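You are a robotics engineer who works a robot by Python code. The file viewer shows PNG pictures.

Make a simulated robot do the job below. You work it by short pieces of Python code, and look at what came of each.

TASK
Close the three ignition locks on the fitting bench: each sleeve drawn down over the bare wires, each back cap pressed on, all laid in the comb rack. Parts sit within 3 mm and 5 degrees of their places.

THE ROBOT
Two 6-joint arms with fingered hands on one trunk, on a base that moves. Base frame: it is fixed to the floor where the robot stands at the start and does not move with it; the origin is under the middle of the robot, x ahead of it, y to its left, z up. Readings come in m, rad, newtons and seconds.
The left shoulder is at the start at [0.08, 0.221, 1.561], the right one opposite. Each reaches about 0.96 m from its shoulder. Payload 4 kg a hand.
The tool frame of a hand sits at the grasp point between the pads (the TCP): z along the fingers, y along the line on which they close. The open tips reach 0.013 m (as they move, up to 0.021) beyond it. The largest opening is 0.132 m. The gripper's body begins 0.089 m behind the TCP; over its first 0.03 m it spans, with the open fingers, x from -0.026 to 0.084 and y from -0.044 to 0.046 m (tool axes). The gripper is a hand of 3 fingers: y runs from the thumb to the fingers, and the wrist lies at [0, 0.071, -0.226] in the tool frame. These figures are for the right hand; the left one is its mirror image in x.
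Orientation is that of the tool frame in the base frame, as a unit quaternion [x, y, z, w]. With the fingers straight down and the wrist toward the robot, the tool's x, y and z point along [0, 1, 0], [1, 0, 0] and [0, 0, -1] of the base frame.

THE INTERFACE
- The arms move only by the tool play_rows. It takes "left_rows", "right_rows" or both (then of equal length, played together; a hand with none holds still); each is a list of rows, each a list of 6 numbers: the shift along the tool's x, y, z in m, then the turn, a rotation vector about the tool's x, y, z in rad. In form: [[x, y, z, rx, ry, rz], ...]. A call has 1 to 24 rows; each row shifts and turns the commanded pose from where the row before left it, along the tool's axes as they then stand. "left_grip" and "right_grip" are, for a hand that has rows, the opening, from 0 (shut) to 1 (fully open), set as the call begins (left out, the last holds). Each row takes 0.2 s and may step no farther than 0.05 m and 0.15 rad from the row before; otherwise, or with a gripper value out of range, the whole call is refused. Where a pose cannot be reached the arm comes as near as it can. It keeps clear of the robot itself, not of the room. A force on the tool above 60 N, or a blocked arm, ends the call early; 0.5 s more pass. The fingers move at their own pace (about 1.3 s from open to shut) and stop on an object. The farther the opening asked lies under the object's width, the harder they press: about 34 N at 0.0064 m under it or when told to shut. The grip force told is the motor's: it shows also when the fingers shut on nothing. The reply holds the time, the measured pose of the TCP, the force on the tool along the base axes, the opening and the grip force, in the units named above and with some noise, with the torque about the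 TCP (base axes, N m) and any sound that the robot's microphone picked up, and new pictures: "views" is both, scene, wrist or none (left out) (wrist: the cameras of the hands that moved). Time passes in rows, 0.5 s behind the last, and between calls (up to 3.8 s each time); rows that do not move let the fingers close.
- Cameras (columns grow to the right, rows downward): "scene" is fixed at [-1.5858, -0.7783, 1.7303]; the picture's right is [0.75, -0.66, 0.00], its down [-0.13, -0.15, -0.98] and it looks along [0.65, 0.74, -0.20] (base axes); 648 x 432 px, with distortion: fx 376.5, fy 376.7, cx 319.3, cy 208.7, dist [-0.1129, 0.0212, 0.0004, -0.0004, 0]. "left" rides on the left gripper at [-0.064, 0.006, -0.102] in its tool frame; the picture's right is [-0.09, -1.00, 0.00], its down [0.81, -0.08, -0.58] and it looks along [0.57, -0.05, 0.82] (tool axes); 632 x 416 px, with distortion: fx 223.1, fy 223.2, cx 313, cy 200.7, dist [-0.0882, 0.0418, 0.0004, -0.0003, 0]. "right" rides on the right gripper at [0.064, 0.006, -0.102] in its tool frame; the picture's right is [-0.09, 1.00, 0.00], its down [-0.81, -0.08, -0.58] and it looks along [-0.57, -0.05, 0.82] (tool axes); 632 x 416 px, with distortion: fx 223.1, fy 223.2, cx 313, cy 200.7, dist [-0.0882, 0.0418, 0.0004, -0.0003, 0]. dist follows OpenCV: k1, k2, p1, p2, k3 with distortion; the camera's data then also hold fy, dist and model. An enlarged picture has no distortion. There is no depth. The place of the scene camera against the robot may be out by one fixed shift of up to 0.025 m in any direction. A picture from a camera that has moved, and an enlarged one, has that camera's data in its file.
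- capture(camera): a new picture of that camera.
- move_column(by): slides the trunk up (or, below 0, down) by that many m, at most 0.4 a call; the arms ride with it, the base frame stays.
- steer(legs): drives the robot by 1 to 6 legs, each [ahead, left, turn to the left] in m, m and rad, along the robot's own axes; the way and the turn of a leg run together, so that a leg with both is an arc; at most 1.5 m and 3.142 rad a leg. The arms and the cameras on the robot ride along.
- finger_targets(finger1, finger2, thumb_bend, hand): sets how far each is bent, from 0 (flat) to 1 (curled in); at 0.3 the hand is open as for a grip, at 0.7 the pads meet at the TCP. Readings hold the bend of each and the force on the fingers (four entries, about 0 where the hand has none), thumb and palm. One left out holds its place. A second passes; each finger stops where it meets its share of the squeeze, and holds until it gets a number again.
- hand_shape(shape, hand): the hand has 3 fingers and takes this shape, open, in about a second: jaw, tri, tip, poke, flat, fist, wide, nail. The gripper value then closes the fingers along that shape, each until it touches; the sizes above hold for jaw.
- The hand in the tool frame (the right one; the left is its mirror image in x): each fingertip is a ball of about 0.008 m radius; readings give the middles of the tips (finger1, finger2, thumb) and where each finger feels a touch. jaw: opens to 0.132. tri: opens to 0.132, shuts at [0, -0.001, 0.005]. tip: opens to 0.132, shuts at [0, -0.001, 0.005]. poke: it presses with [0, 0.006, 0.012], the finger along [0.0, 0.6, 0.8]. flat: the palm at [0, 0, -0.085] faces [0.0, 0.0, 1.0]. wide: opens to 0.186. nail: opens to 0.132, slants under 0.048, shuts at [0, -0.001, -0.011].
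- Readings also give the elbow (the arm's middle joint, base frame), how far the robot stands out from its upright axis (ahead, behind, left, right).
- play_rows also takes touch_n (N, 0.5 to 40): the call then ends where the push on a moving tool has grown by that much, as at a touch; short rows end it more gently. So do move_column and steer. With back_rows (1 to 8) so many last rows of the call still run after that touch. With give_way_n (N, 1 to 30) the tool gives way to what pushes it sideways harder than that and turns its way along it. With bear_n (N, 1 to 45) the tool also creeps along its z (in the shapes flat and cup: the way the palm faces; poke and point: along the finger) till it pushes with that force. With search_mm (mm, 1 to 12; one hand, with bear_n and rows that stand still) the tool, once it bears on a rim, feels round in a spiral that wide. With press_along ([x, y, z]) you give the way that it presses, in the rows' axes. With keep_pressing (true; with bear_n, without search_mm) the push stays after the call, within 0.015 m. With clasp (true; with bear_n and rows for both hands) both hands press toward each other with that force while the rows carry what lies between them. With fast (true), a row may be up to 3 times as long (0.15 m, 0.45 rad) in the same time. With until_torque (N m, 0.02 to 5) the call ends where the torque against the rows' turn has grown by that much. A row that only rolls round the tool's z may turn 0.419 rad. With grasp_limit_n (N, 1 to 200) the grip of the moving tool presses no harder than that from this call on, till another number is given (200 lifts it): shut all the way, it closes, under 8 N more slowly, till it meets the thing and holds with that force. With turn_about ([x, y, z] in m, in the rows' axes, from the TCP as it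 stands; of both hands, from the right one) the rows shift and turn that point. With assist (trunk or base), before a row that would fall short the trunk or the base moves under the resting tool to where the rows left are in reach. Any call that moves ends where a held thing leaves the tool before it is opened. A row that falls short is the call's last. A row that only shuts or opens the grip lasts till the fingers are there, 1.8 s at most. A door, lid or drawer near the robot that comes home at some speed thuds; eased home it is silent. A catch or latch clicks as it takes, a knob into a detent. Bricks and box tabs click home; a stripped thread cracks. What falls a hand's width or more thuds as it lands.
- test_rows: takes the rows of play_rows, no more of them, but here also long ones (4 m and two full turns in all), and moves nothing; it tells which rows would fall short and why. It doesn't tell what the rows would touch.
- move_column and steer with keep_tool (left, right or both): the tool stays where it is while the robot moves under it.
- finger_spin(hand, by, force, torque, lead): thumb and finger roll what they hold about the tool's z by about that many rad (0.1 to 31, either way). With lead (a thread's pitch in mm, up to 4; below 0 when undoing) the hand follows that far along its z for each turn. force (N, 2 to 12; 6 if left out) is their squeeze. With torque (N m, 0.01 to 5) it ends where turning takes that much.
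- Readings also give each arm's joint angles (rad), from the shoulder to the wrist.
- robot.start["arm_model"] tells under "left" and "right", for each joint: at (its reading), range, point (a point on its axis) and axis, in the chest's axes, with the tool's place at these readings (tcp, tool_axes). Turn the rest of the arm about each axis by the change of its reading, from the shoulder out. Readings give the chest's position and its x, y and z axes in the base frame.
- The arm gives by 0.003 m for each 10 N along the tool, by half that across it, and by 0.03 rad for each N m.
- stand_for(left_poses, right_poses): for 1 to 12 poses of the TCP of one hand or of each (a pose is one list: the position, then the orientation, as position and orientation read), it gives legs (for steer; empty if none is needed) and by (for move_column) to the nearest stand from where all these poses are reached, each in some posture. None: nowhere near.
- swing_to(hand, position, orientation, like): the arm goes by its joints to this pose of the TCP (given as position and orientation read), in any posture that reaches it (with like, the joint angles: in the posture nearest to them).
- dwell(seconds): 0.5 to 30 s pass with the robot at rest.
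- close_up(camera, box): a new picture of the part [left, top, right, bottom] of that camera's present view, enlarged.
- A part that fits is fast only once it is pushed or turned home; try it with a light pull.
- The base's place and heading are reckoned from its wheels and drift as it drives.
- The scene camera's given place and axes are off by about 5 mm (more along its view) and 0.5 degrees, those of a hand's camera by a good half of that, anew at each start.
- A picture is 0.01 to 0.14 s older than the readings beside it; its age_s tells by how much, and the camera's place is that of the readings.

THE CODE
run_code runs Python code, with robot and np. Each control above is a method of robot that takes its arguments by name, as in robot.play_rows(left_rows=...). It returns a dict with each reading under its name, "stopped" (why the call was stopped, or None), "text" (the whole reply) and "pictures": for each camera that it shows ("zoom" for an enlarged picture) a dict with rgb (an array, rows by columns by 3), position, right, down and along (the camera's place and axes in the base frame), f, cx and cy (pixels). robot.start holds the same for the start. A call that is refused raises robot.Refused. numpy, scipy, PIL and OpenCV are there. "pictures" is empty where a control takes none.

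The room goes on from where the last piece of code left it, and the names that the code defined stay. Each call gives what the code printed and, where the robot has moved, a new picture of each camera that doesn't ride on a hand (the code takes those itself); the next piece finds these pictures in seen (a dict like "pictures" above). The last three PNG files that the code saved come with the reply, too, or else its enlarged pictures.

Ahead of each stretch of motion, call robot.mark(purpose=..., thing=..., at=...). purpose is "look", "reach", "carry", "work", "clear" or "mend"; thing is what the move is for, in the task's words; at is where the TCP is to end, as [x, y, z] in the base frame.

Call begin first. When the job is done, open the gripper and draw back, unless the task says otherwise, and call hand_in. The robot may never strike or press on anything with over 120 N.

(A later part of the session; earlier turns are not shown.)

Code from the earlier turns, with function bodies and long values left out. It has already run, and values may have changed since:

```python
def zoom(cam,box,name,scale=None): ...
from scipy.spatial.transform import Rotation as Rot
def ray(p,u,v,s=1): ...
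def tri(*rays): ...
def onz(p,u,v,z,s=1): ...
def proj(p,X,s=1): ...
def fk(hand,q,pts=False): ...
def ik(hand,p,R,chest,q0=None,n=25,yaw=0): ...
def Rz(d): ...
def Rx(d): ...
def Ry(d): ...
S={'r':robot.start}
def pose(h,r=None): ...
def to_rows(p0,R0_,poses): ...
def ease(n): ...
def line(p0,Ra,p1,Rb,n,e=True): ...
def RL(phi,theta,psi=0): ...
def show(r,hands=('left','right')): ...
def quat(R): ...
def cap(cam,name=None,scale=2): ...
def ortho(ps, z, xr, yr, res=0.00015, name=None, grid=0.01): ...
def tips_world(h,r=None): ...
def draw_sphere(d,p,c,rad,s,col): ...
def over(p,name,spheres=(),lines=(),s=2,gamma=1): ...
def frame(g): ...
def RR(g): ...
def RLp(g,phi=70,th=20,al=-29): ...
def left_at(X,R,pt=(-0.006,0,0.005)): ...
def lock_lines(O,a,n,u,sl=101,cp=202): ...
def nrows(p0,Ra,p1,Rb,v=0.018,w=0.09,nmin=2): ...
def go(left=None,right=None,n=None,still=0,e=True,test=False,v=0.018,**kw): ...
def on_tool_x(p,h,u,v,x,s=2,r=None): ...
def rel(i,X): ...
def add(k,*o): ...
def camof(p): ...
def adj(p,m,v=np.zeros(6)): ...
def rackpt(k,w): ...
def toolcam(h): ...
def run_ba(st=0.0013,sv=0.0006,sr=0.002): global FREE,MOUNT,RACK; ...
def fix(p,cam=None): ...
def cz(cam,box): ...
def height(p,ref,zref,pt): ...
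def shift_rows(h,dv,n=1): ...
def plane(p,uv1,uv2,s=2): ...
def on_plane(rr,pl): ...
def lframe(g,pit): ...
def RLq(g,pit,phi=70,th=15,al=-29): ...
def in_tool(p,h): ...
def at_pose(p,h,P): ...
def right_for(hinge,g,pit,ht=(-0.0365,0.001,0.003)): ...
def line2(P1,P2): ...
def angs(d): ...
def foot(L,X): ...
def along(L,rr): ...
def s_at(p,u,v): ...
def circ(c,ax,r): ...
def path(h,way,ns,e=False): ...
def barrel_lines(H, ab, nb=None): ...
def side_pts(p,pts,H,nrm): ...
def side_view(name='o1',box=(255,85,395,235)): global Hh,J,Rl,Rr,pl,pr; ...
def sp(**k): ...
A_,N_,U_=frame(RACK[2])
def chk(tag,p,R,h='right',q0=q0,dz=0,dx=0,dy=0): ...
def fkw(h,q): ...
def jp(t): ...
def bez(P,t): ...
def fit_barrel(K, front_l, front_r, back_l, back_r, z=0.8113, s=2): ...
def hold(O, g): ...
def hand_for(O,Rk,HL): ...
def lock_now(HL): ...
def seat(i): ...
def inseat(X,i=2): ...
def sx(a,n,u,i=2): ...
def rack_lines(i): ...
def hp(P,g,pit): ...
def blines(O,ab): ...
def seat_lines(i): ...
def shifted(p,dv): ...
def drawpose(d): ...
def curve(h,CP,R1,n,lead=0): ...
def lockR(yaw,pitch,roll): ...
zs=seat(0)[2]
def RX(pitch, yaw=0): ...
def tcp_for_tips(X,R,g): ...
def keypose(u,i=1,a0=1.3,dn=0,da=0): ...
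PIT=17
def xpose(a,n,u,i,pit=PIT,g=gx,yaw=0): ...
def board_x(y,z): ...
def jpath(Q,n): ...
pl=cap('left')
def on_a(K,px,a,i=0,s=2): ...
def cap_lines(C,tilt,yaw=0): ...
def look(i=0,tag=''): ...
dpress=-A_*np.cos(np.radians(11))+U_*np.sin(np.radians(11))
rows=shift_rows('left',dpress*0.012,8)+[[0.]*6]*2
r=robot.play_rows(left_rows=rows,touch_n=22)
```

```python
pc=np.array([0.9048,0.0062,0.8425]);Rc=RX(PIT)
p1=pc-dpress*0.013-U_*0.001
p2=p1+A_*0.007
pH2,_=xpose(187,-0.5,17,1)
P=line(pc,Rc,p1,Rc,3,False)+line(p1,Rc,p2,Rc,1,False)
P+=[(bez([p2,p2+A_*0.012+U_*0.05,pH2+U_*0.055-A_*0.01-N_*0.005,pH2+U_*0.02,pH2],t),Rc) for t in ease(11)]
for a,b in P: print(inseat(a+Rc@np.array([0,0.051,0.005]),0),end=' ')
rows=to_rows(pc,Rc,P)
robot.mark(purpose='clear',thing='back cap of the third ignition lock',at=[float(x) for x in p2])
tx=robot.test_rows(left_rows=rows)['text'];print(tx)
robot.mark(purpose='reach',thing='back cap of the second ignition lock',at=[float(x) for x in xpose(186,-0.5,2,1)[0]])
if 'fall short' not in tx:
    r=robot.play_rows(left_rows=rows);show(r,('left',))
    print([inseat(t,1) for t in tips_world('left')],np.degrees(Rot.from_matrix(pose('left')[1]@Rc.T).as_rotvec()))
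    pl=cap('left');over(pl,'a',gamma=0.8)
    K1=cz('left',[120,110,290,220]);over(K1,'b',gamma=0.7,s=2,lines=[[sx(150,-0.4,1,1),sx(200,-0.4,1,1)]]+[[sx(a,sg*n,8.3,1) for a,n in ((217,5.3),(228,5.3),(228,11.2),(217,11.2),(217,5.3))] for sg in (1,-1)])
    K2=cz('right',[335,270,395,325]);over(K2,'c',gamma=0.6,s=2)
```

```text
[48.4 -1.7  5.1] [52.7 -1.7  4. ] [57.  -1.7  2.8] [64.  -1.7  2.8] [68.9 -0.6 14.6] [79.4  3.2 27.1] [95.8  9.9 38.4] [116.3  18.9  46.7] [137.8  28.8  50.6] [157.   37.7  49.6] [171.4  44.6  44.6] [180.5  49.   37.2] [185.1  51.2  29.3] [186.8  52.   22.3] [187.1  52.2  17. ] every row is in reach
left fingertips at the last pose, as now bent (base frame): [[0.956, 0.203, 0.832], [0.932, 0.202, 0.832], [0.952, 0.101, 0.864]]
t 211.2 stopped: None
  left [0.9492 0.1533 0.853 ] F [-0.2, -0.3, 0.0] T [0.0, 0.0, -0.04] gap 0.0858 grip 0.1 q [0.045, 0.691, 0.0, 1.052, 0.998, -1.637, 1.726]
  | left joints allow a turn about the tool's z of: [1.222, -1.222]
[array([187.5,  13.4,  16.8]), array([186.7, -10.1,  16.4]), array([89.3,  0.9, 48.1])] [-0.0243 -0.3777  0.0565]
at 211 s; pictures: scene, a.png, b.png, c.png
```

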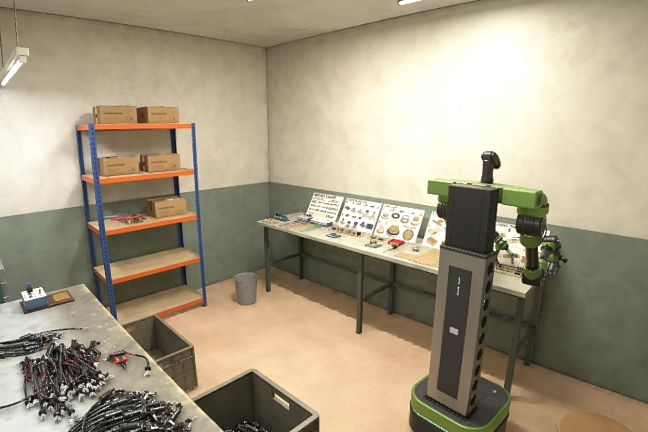

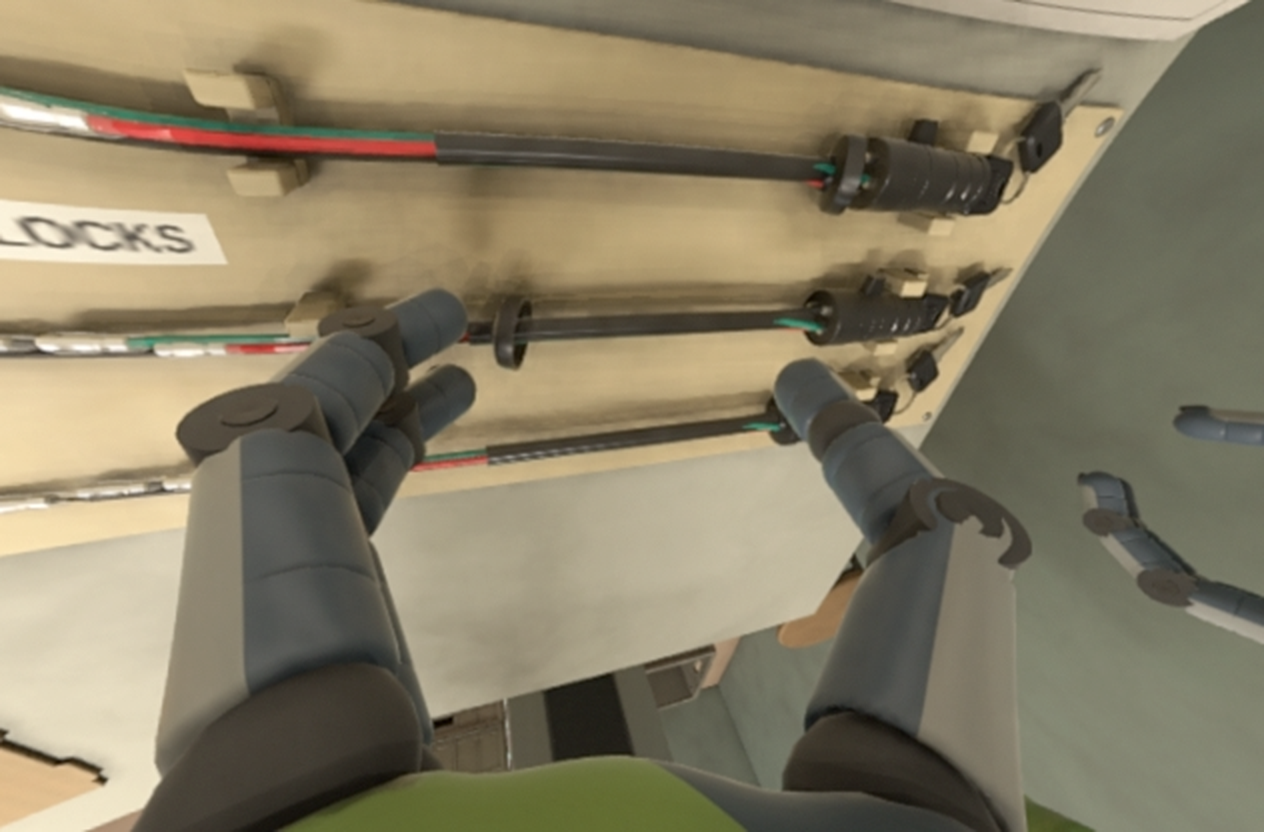

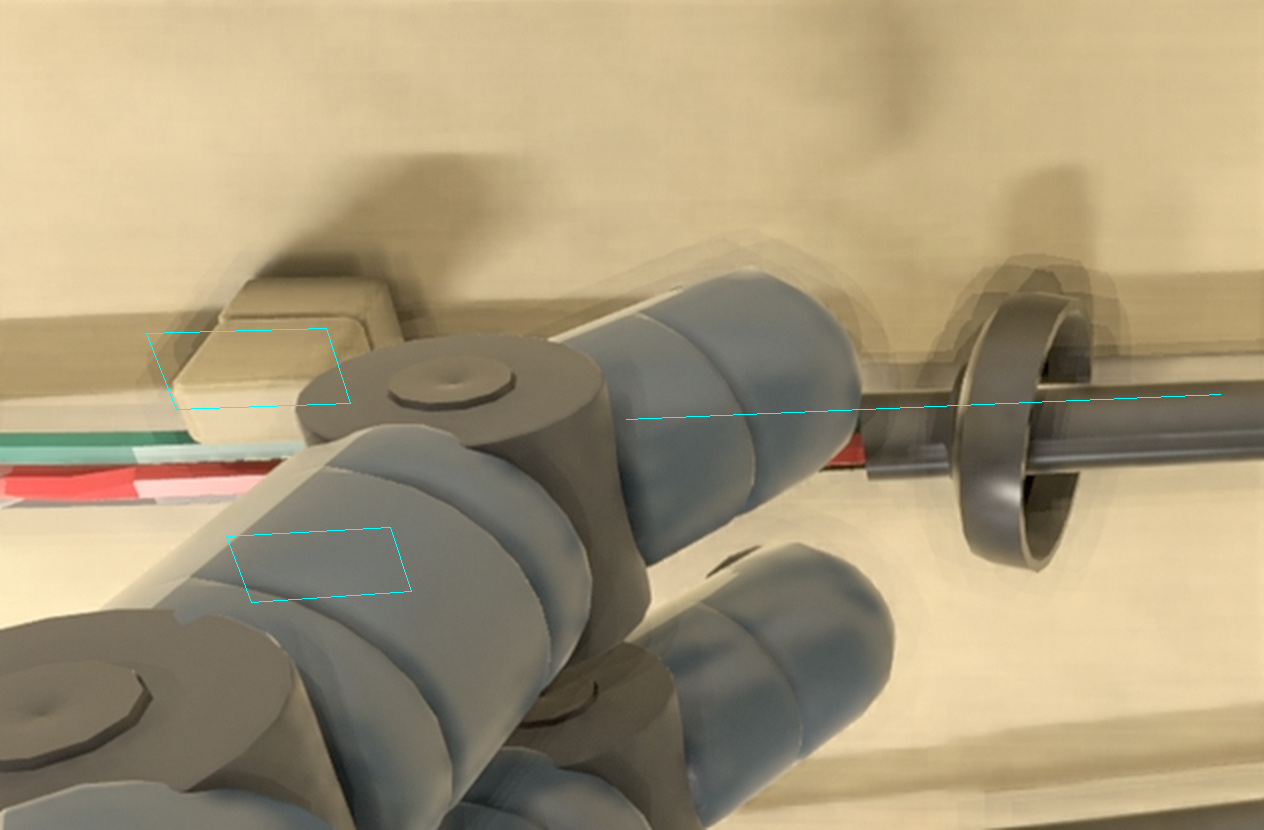

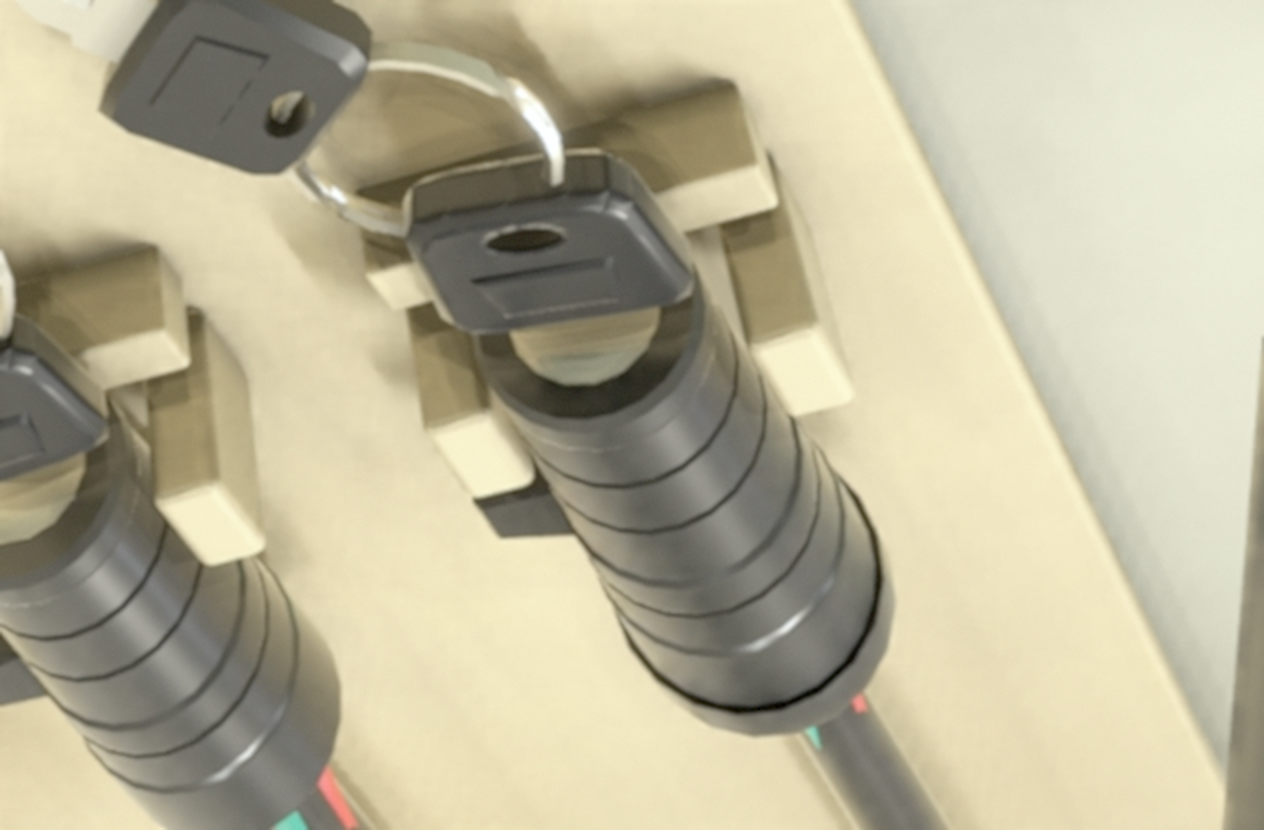

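```python
s1=inseat(onz(K1,905,435,zs+0.001,2),1);s2=inseat(onz(K1,1240,420,zs+0.001,2),1);print(s1,s2)
print('barrel',inseat(onz(pl,822,317,zs+0.001,2),1),'teeth',inseat(onz(pl,911,288,zs+0.006,2),1),inseat(onz(pl,885,349,zs+0.006,2),1))
T=tips_world('left');m=inseat((T[0]+T[1])/2,1);print(m)
p,R=pose('left');Rc=RX(PIT)
def at(a,n,u): return p+(A_*(a-m[0])+N_*(n-m[1])+U_*(u-m[2]))/1e3
nS=s1[1]+0.4
P=line(p,R,at(187,nS,11),Rc,2,False)+line(at(187,nS,11),Rc,at(185.5,nS,2.4),Rc,2,False)
r=robot.play_rows(left_rows=to_rows(p,R,P),touch_n=3);show(r,('left',))
print([inseat(t,1) for t in tips_world('left')],r['left_finger forces'])
K1=cz('left',[160,120,310,230]);over(K1,'b',gamma=0.7,s=2)
```

```text
[178.1  -3.    1. ] [148.1  -3.1   1. ]
barrel [46.  -2.4  1. ] teeth [10.  11.7  6. ] [  9.  -16.7   6. ]
[187.1   1.7  16.6]
t 212.4 stopped: None
  left [0.9439 0.151  0.841 ] F [0.4, -0.3, 0.2] T [-0.01, 0.04, 0.0] gap 0.0858 grip 0.1 q [0.042, 0.682, 0.0, 1.031, 0.997, -1.625, 1.712]
  | left joints allow a turn about the tool's z of: [1.047, -1.222]
[array([185.6,   7.8,   4.7]), array([184.9, -15.7,   4.6]), array([87.4, -4.5, 36.1])] [0.2, 0.0, 0.0, 0.0, 0.0, 0.0]
at 212 s; pictures: scene, b.png
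```

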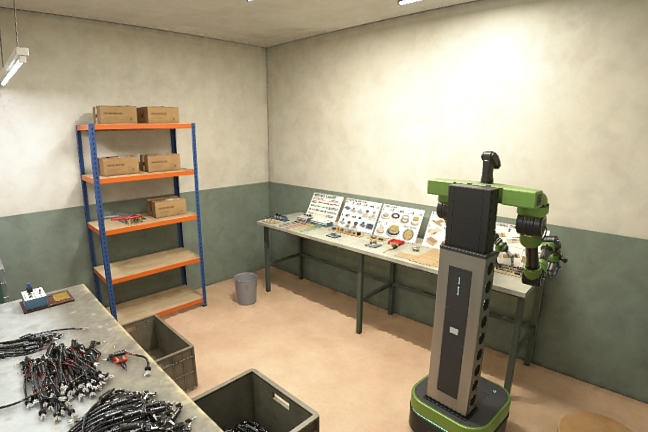

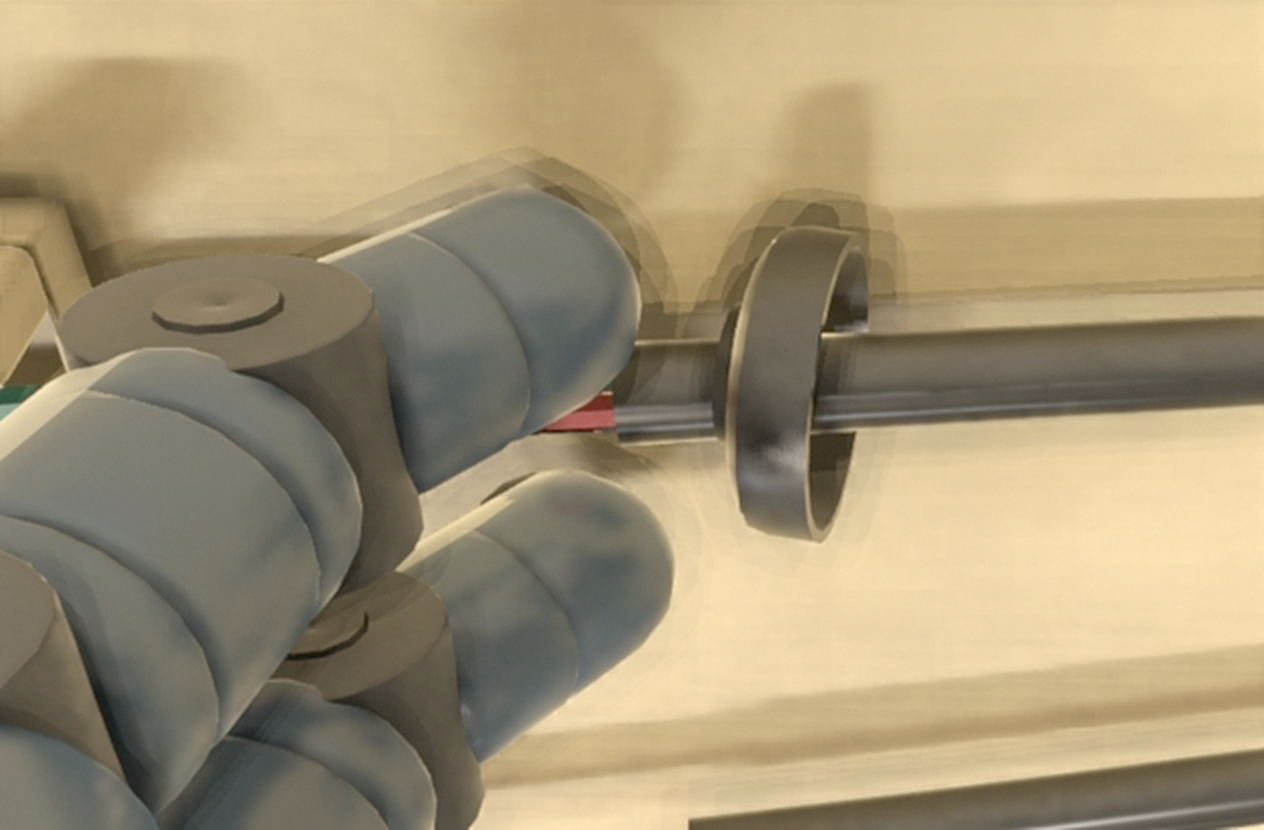

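```python
p,R=pose('left')
p1=p-A_*0.006-U_*0.0022+N_*0.0008;p2=p-A_*0.1165-U_*0.0024+N_*0.0014;p3=p2-A_*0.006;p4=p3-A_*0.005+U_*0.001
robot.mark(purpose='work',thing='back cap of the second ignition lock',at=[float(x) for x in p4+dpress*0.006])
rows=to_rows(p,R,line(p,R,p1,R,1,False)+line(p1,R,p2,R,12,False)+line(p2,R,p3,R,3,False)+line(p3,R,p4,R,3,False))
r=robot.play_rows(left_rows=rows,touch_n=4);show(r,('left',))
K3,K4=look(1)
```

```text
t 218.9 stopped: None
  left [0.9547 0.0246 0.8372] F [-0.2, 1.1, 0.4] T [0.03, -0.03, -0.05] gap 0.0869 grip 0.1 q [-0.162, 0.754, 0.0, 0.895, 0.97, -1.419, 1.77]
  | left_touch: [[-0.008, 0.0478, 0.0053], -, -] | left joints allow a turn about the tool's z of: [0.524, -1.047]
[array([58.6,  9.1, -0.3]), array([ 58. , -14.7,   0.9]), array([-39.5,  -3.3,  32.2])] [0.8, 0.2, 0.0, 0.0, 0.1, 0.0] [[-0.008, 0.0478, 0.0053], None, None] [[-0.0124, 0.0512, 0.0063], [0.0114, 0.0504, 0.0055], [0.0003, -0.052, 0.0038]] [0.44, 0.44, 0.44]
at 219 s; pictures: scene, a.png, b.png
```

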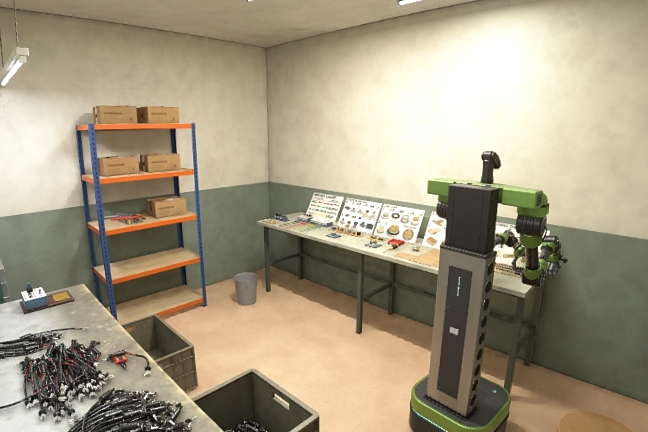

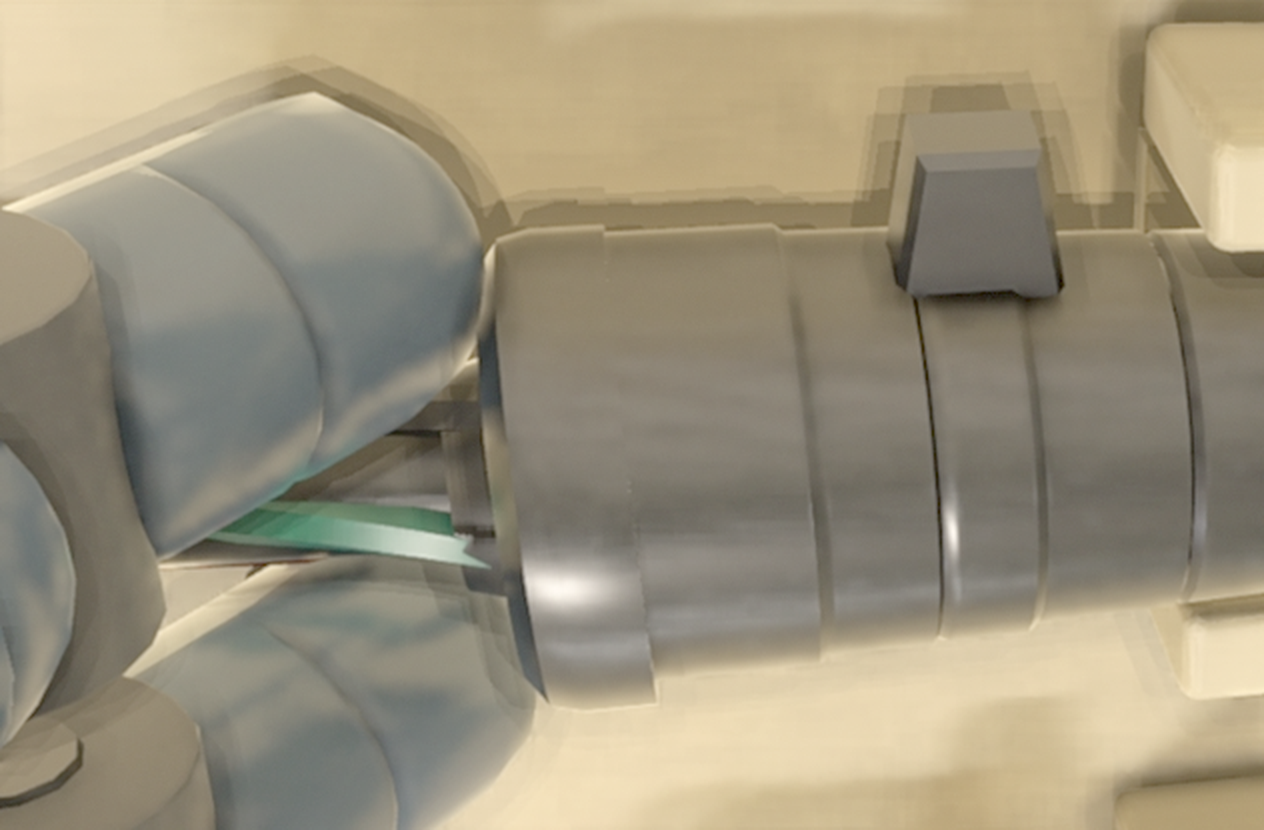

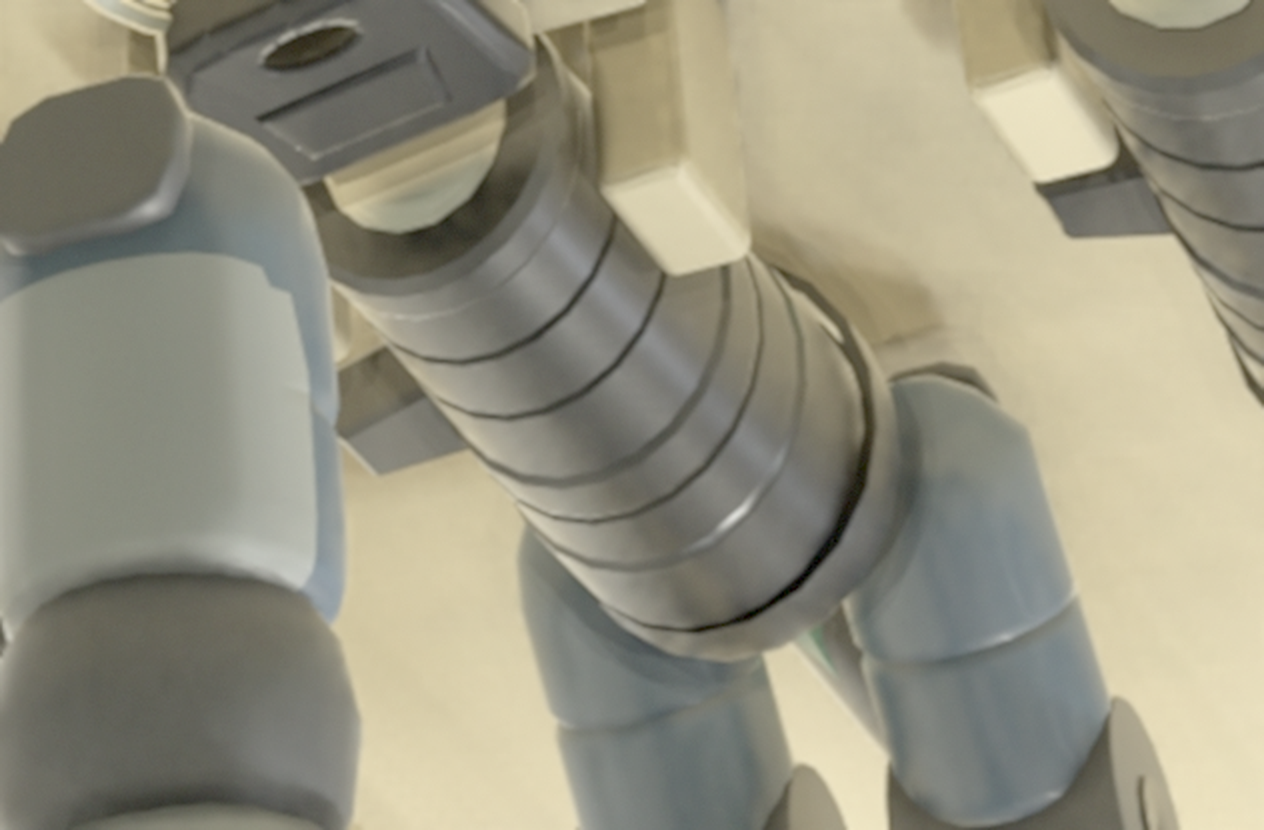

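```python
T=tips_world('left');m=inseat((T[0]+T[1])/2,1);print(m)
L=cap_lines(sx(45.8,-2.5,1.5,1),0)
over(K3,'a',gamma=0.5,s=2,lines=L+seat_lines(1),spheres=[(t,0.0074) for t in T[:2]]);over(K4,'b',gamma=0.5,s=2,lines=L+seat_lines(1),spheres=[(t,0.0074) for t in T[:2]])
```

```text
[58.3 -2.8  0.3]
at 219 s; pictures: a.png, b.png
```

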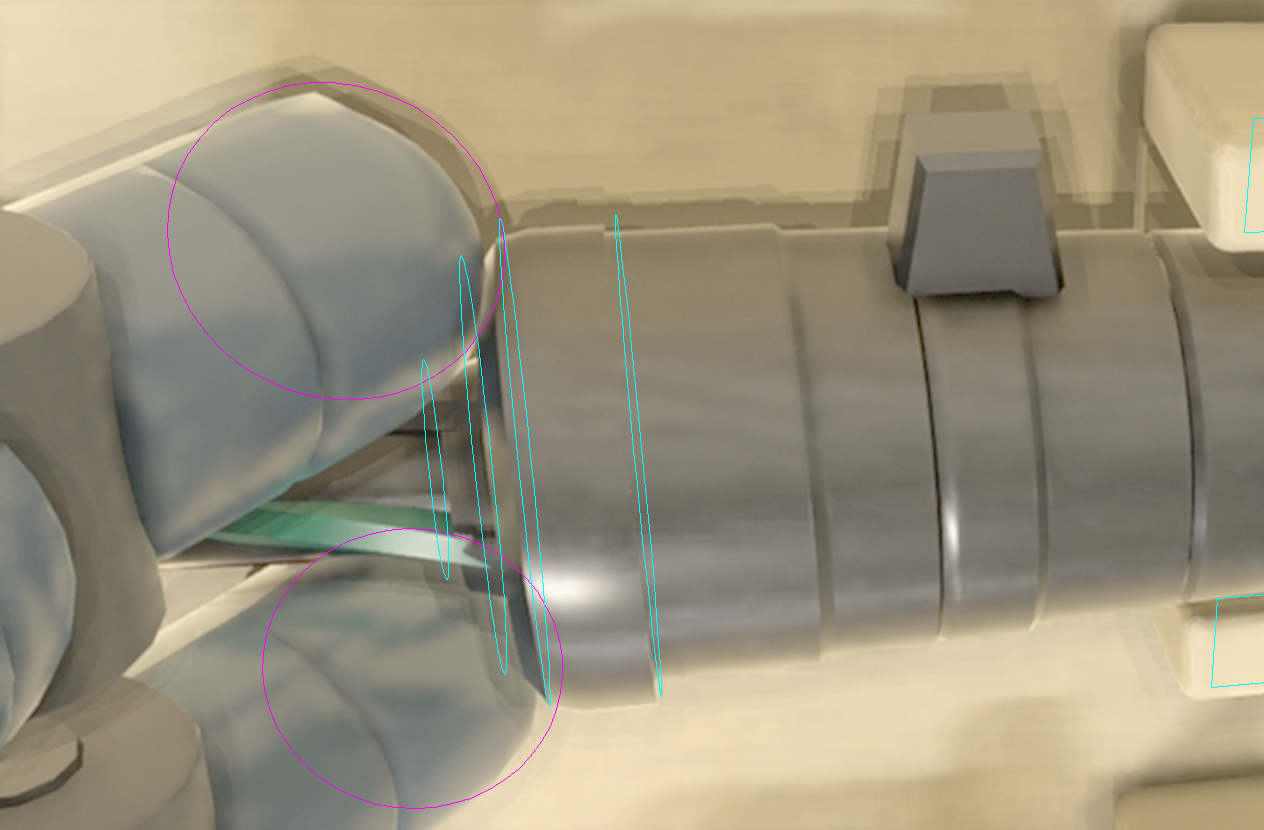

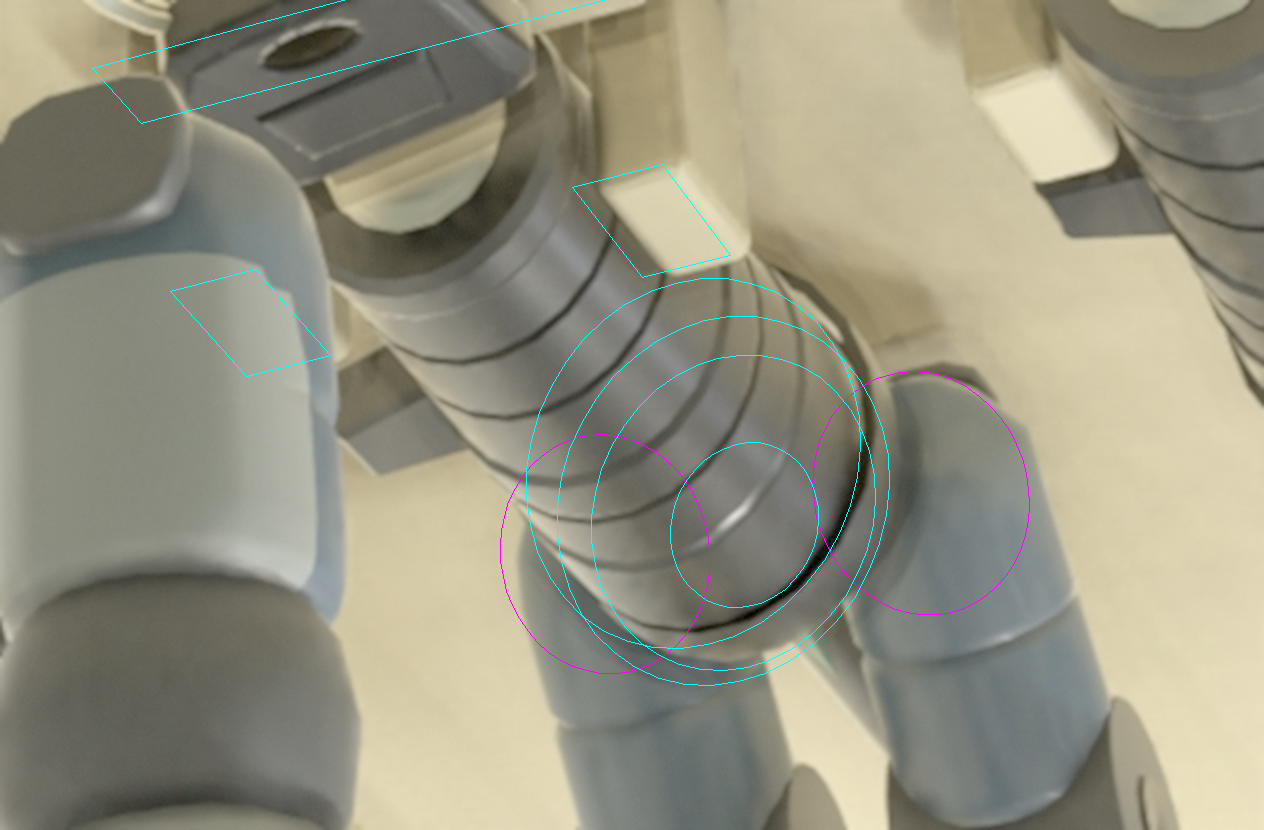

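```python
pre2=pose('left')[0]
d2=-A_*0.0122+U_*0.0017+N_*0.0007
rows=shift_rows('left',d2,8)+[[0.]*6]*2
r=robot.play_rows(left_rows=rows,touch_n=22);show(r,('left',))
K3,K4=look(1)
```

```text
t 221.5 stopped: None
  left [0.9579 0.0193 0.8389] F [-1.3, 15.1, 0.9] T [0.35, 0.07, -0.01] gap 0.0884 grip 0.1 q [-0.175, 0.771, 0.0, 0.871, 0.955, -1.405, 1.777]
  | left_mean force: [-0.91, 12.8, 1.12] | left_touch: [[-0.0107, 0.0486, 0.0067], [0.0107, 0.0502, 0.0074], -] | right_mean force: [-0.22, 0.32, -0.13] | left joints allow a turn about the tool's z of: [0.524, -1.047] | heard: snap
[array([56.7, 11.3,  2.1]), array([ 57.3, -13. ,   2.6]), array([-45.1,  -0.4,  33.4])] [7.7, 7.2, 0.1, 0.0, 0.0, 0.0] [[-0.0107, 0.0486, 0.0067], [0.0107, 0.0502, 0.0074], None] [[-0.0119, 0.0544, 0.0051], [0.0124, 0.055, 0.0046], [0.0003, -0.052, 0.0038]] [0.42, 0.42, 0.44]
at 222 s; pictures: scene, a.png, b.png
```

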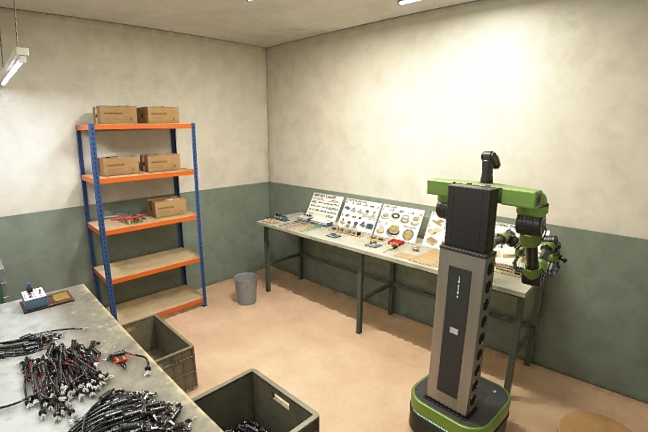

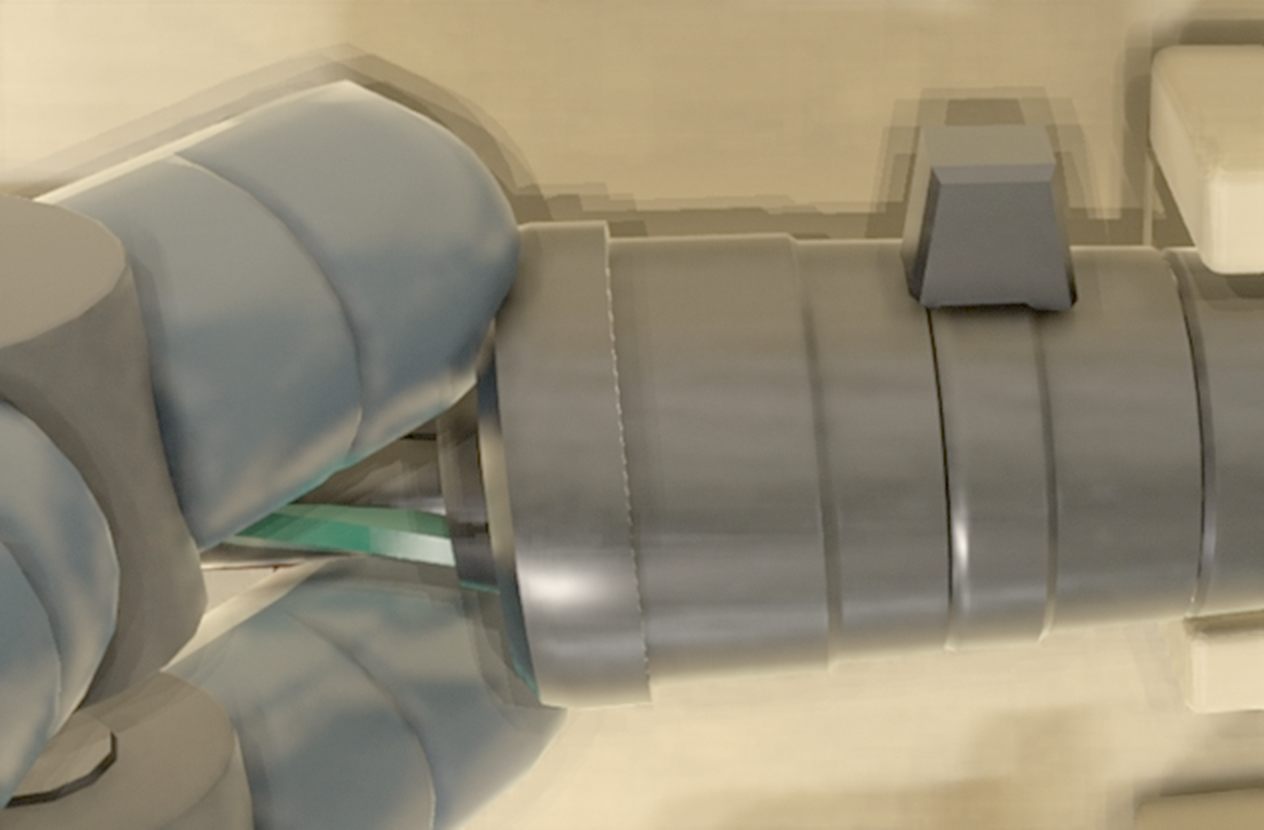

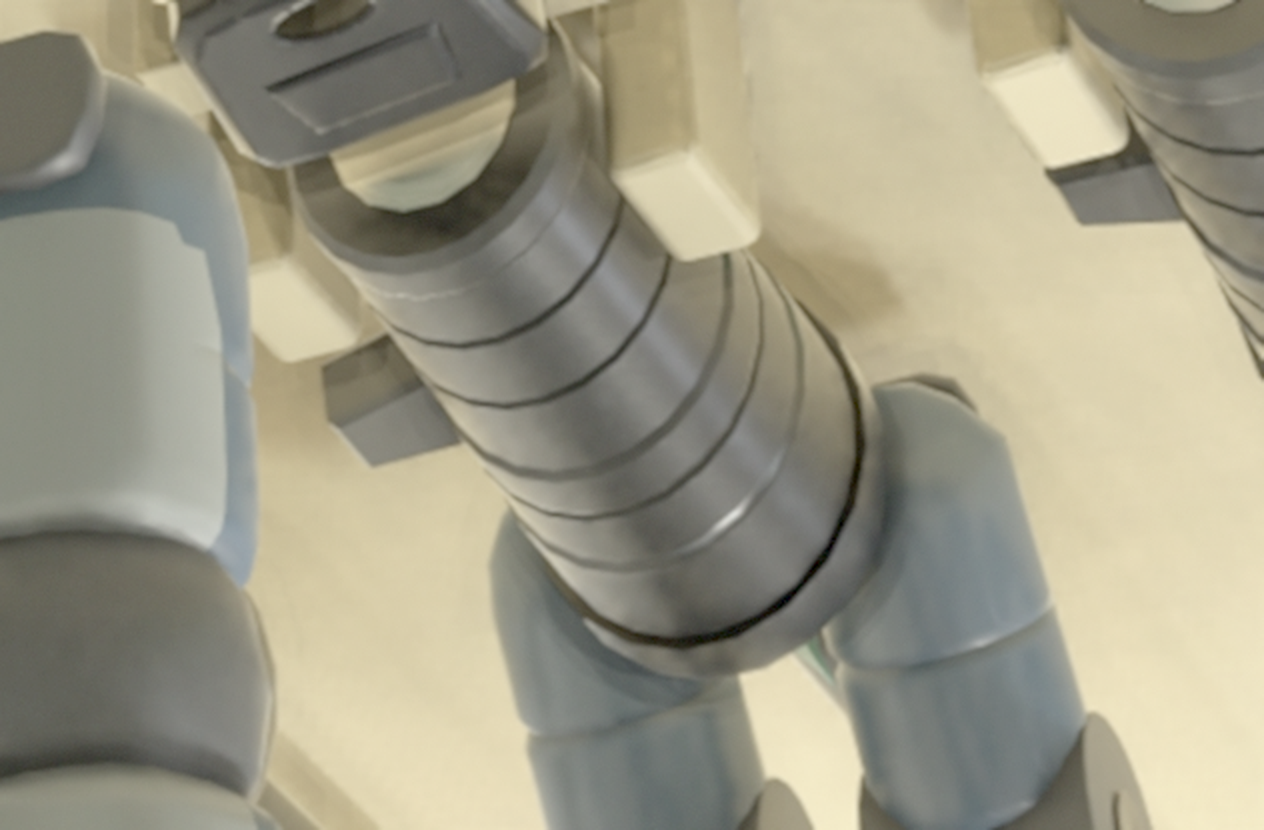

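```python
pl=cap('left');over(pl,'a',gamma=0.8)
c=proj(pl,np.array([sx(45,0,1,2)]),1)[0];print(c)
K1=cz('left',[c[0]-110,max(0,c[1]-65),c[0]+110,c[1]+70]);over(K1,'b',gamma=0.6,s=2,lines=seat_lines(2)+blines(sx(3.3,0,1,2),A_))
```

```text
[229.9912  68.9212]
at 222 s; pictures: a.png, b.png
```

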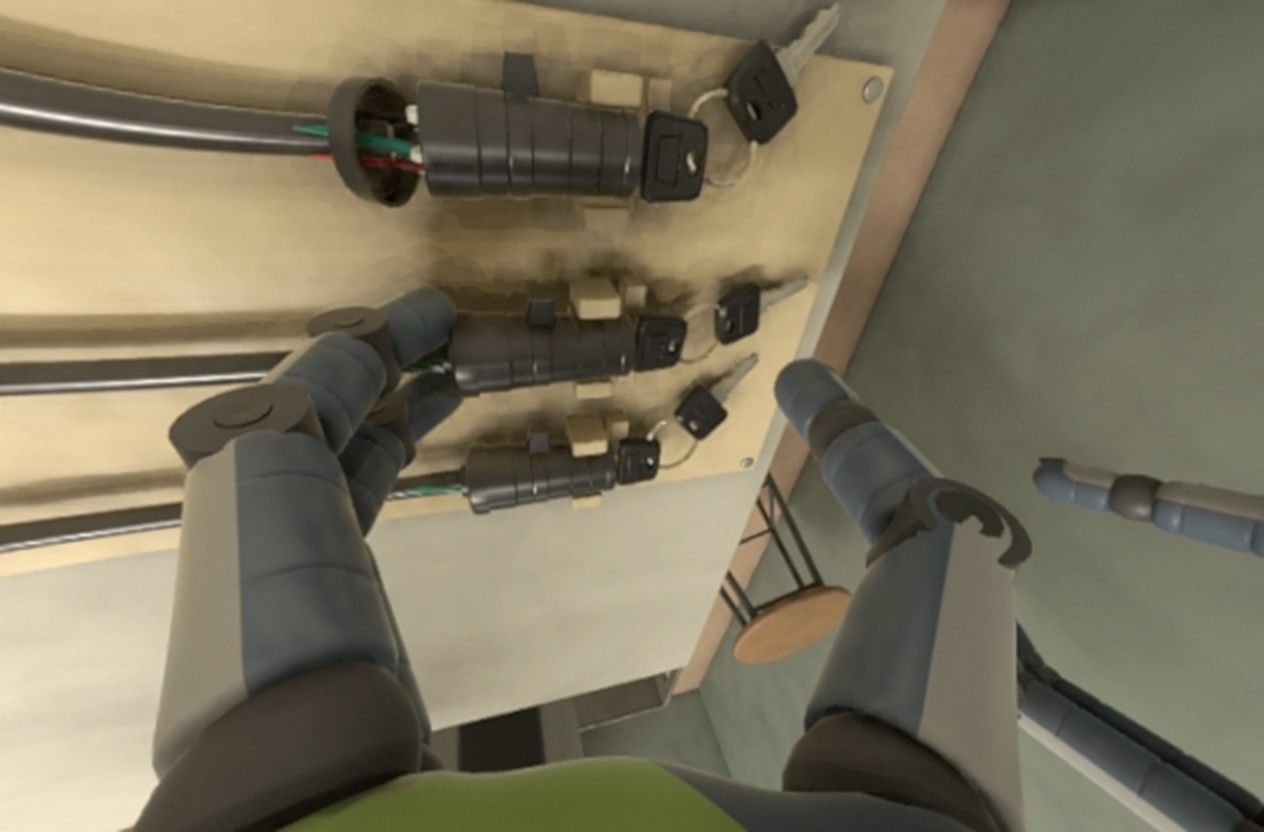

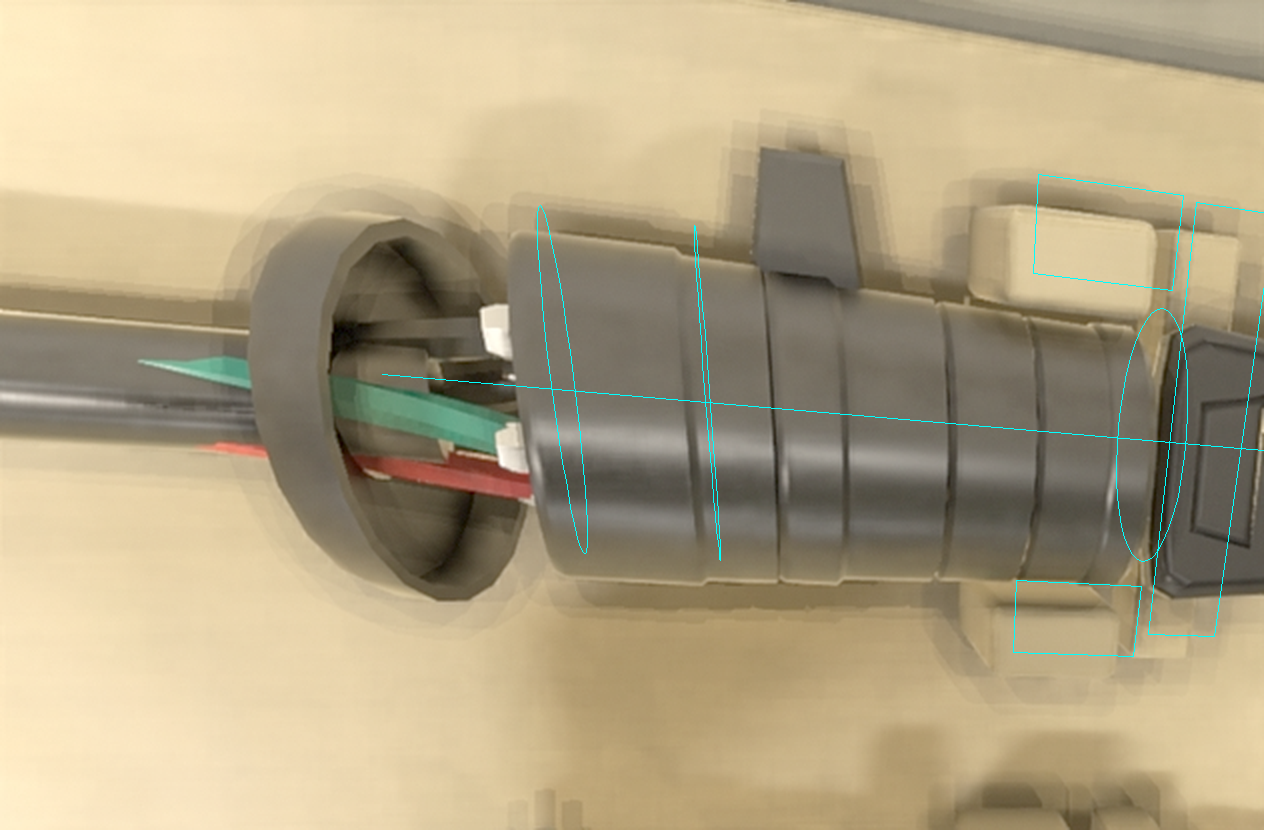

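```python
print('cap1 top rear',inseat(onz(K1,252,310,zs+0.012,2),2),'sleeve front',inseat(onz(K1,432,395,zs+0.0045,2),2),'barrel rear top',inseat(onz(K1,520,400,zs+0.0123,2),2),'sleeve',inseat(onz(K1,60,375,zs+0.001,2),2),'teeth',inseat(onz(K1,1080,260,zs+0.006,2),2),inseat(onz(K1,1055,642,zs+0.006,2),2))
pc=pre2+d2-A_*0.0003;Rc=RX(PIT)
p1=pc-d2*1.06-U_*0.0005
p2=p1+A_*0.007
p3,_=xpose(80,14,32,1)
P=line(pc,Rc,p1,Rc,3,False)+line(p1,Rc,p2,Rc,1,False)+[(bez([p2,p2+A_*0.008+U_*0.028,p3],t),Rc) for t in (0.3,0.6,0.85,1)]
for a,b in P: print(inseat(a+Rc@np.array([0,0.051,0.005]),1),end=' ')
robot.mark(purpose='clear',thing='back cap of the second ignition lock',at=[float(x) for x in p3])
r=robot.play_rows(left_rows=to_rows(pc,Rc,P));show(r,('left',))
robot.mark(purpose='reach',thing='back cap of the first ignition lock',at=[float(x) for x in xpose(80,0,2,2)[0]])
r=robot.move_column(by=-0.09,keep_tool='both');show(r);CH=np.array(r['chest position']);print(CH)
print([inseat(t,1) for t in tips_world('left')],np.degrees(Rot.from_matrix(pose('left')[1]@Rc.T).as_rotvec()))
pl=cap('left');over(pl,'a',gamma=0.8)
c=proj(pl,np.array([sx(45,0,1,2)]),1)[0];print(c)
K1=cz('left',[c[0]-80,max(0,c[1]-50),c[0]+80,c[1]+50]);over(K1,'b',gamma=0.6,s=2,lines=seat_lines(2)+blines(sx(3.3,0,1,2),A_))
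```

```text
cap1 top rear [68.1  4.  12. ] sleeve front [59.7 -0.7  4.5] barrel rear top [53.   0.3 12.3] sleeve [83.8 -1.7  1. ] teeth [12.1 12.1  6. ] [ 11.9 -15.9   6. ]
[50.5 -2.7  1.9] [54.8 -2.9  1.2] [59.1 -3.2  0.4] [66.1 -3.2  0.4] [70.8 -1.6 15. ] [75.   3.  25.2] [78.3  9.2 30.4] [80.1 14.  32. ] t 223.7 stopped: None
  left [0.9707 0.0468 0.8683] F [0.3, -0.1, 0.3] T [0.01, -0.05, 0.0] gap 0.0853 grip 0.1 q [-0.122, 0.805, 0.0, 0.89, 0.972, -1.477, 1.785]
  | left joints allow a turn about the tool's z of: [0.524, -1.047]
t 225.8 stopped: None
  left [0.9722 0.046  0.8683] F [0.4, 0.3, 0.3] T [-0.01, 0.01, 0.03] gap 0.0853 grip 0.0 q [-0.124, 0.848, 0.0, 1.075, 0.967, -1.606, 1.974]
  right [ 0.8988 -0.1729  0.868 ] F [-0.5, 0.5, -0.5] T [-0.01, 0.03, -0.02] gap 0.0346 grip 0.1 q [-0.063, 0.527, 0.0, 1.765, -0.223, -1.614, -2.883]
[0.2474 0.0362 1.2037]
[array([78.6, 27.7, 32.3]), array([77.1,  4.2, 32. ]), array([-19.5,  15.7,  63.2])] [ 0.1718  0.4241 -0.0608]
[275.0739  94.9441]
at 226 s; pictures: scene, a.png, b.png
```

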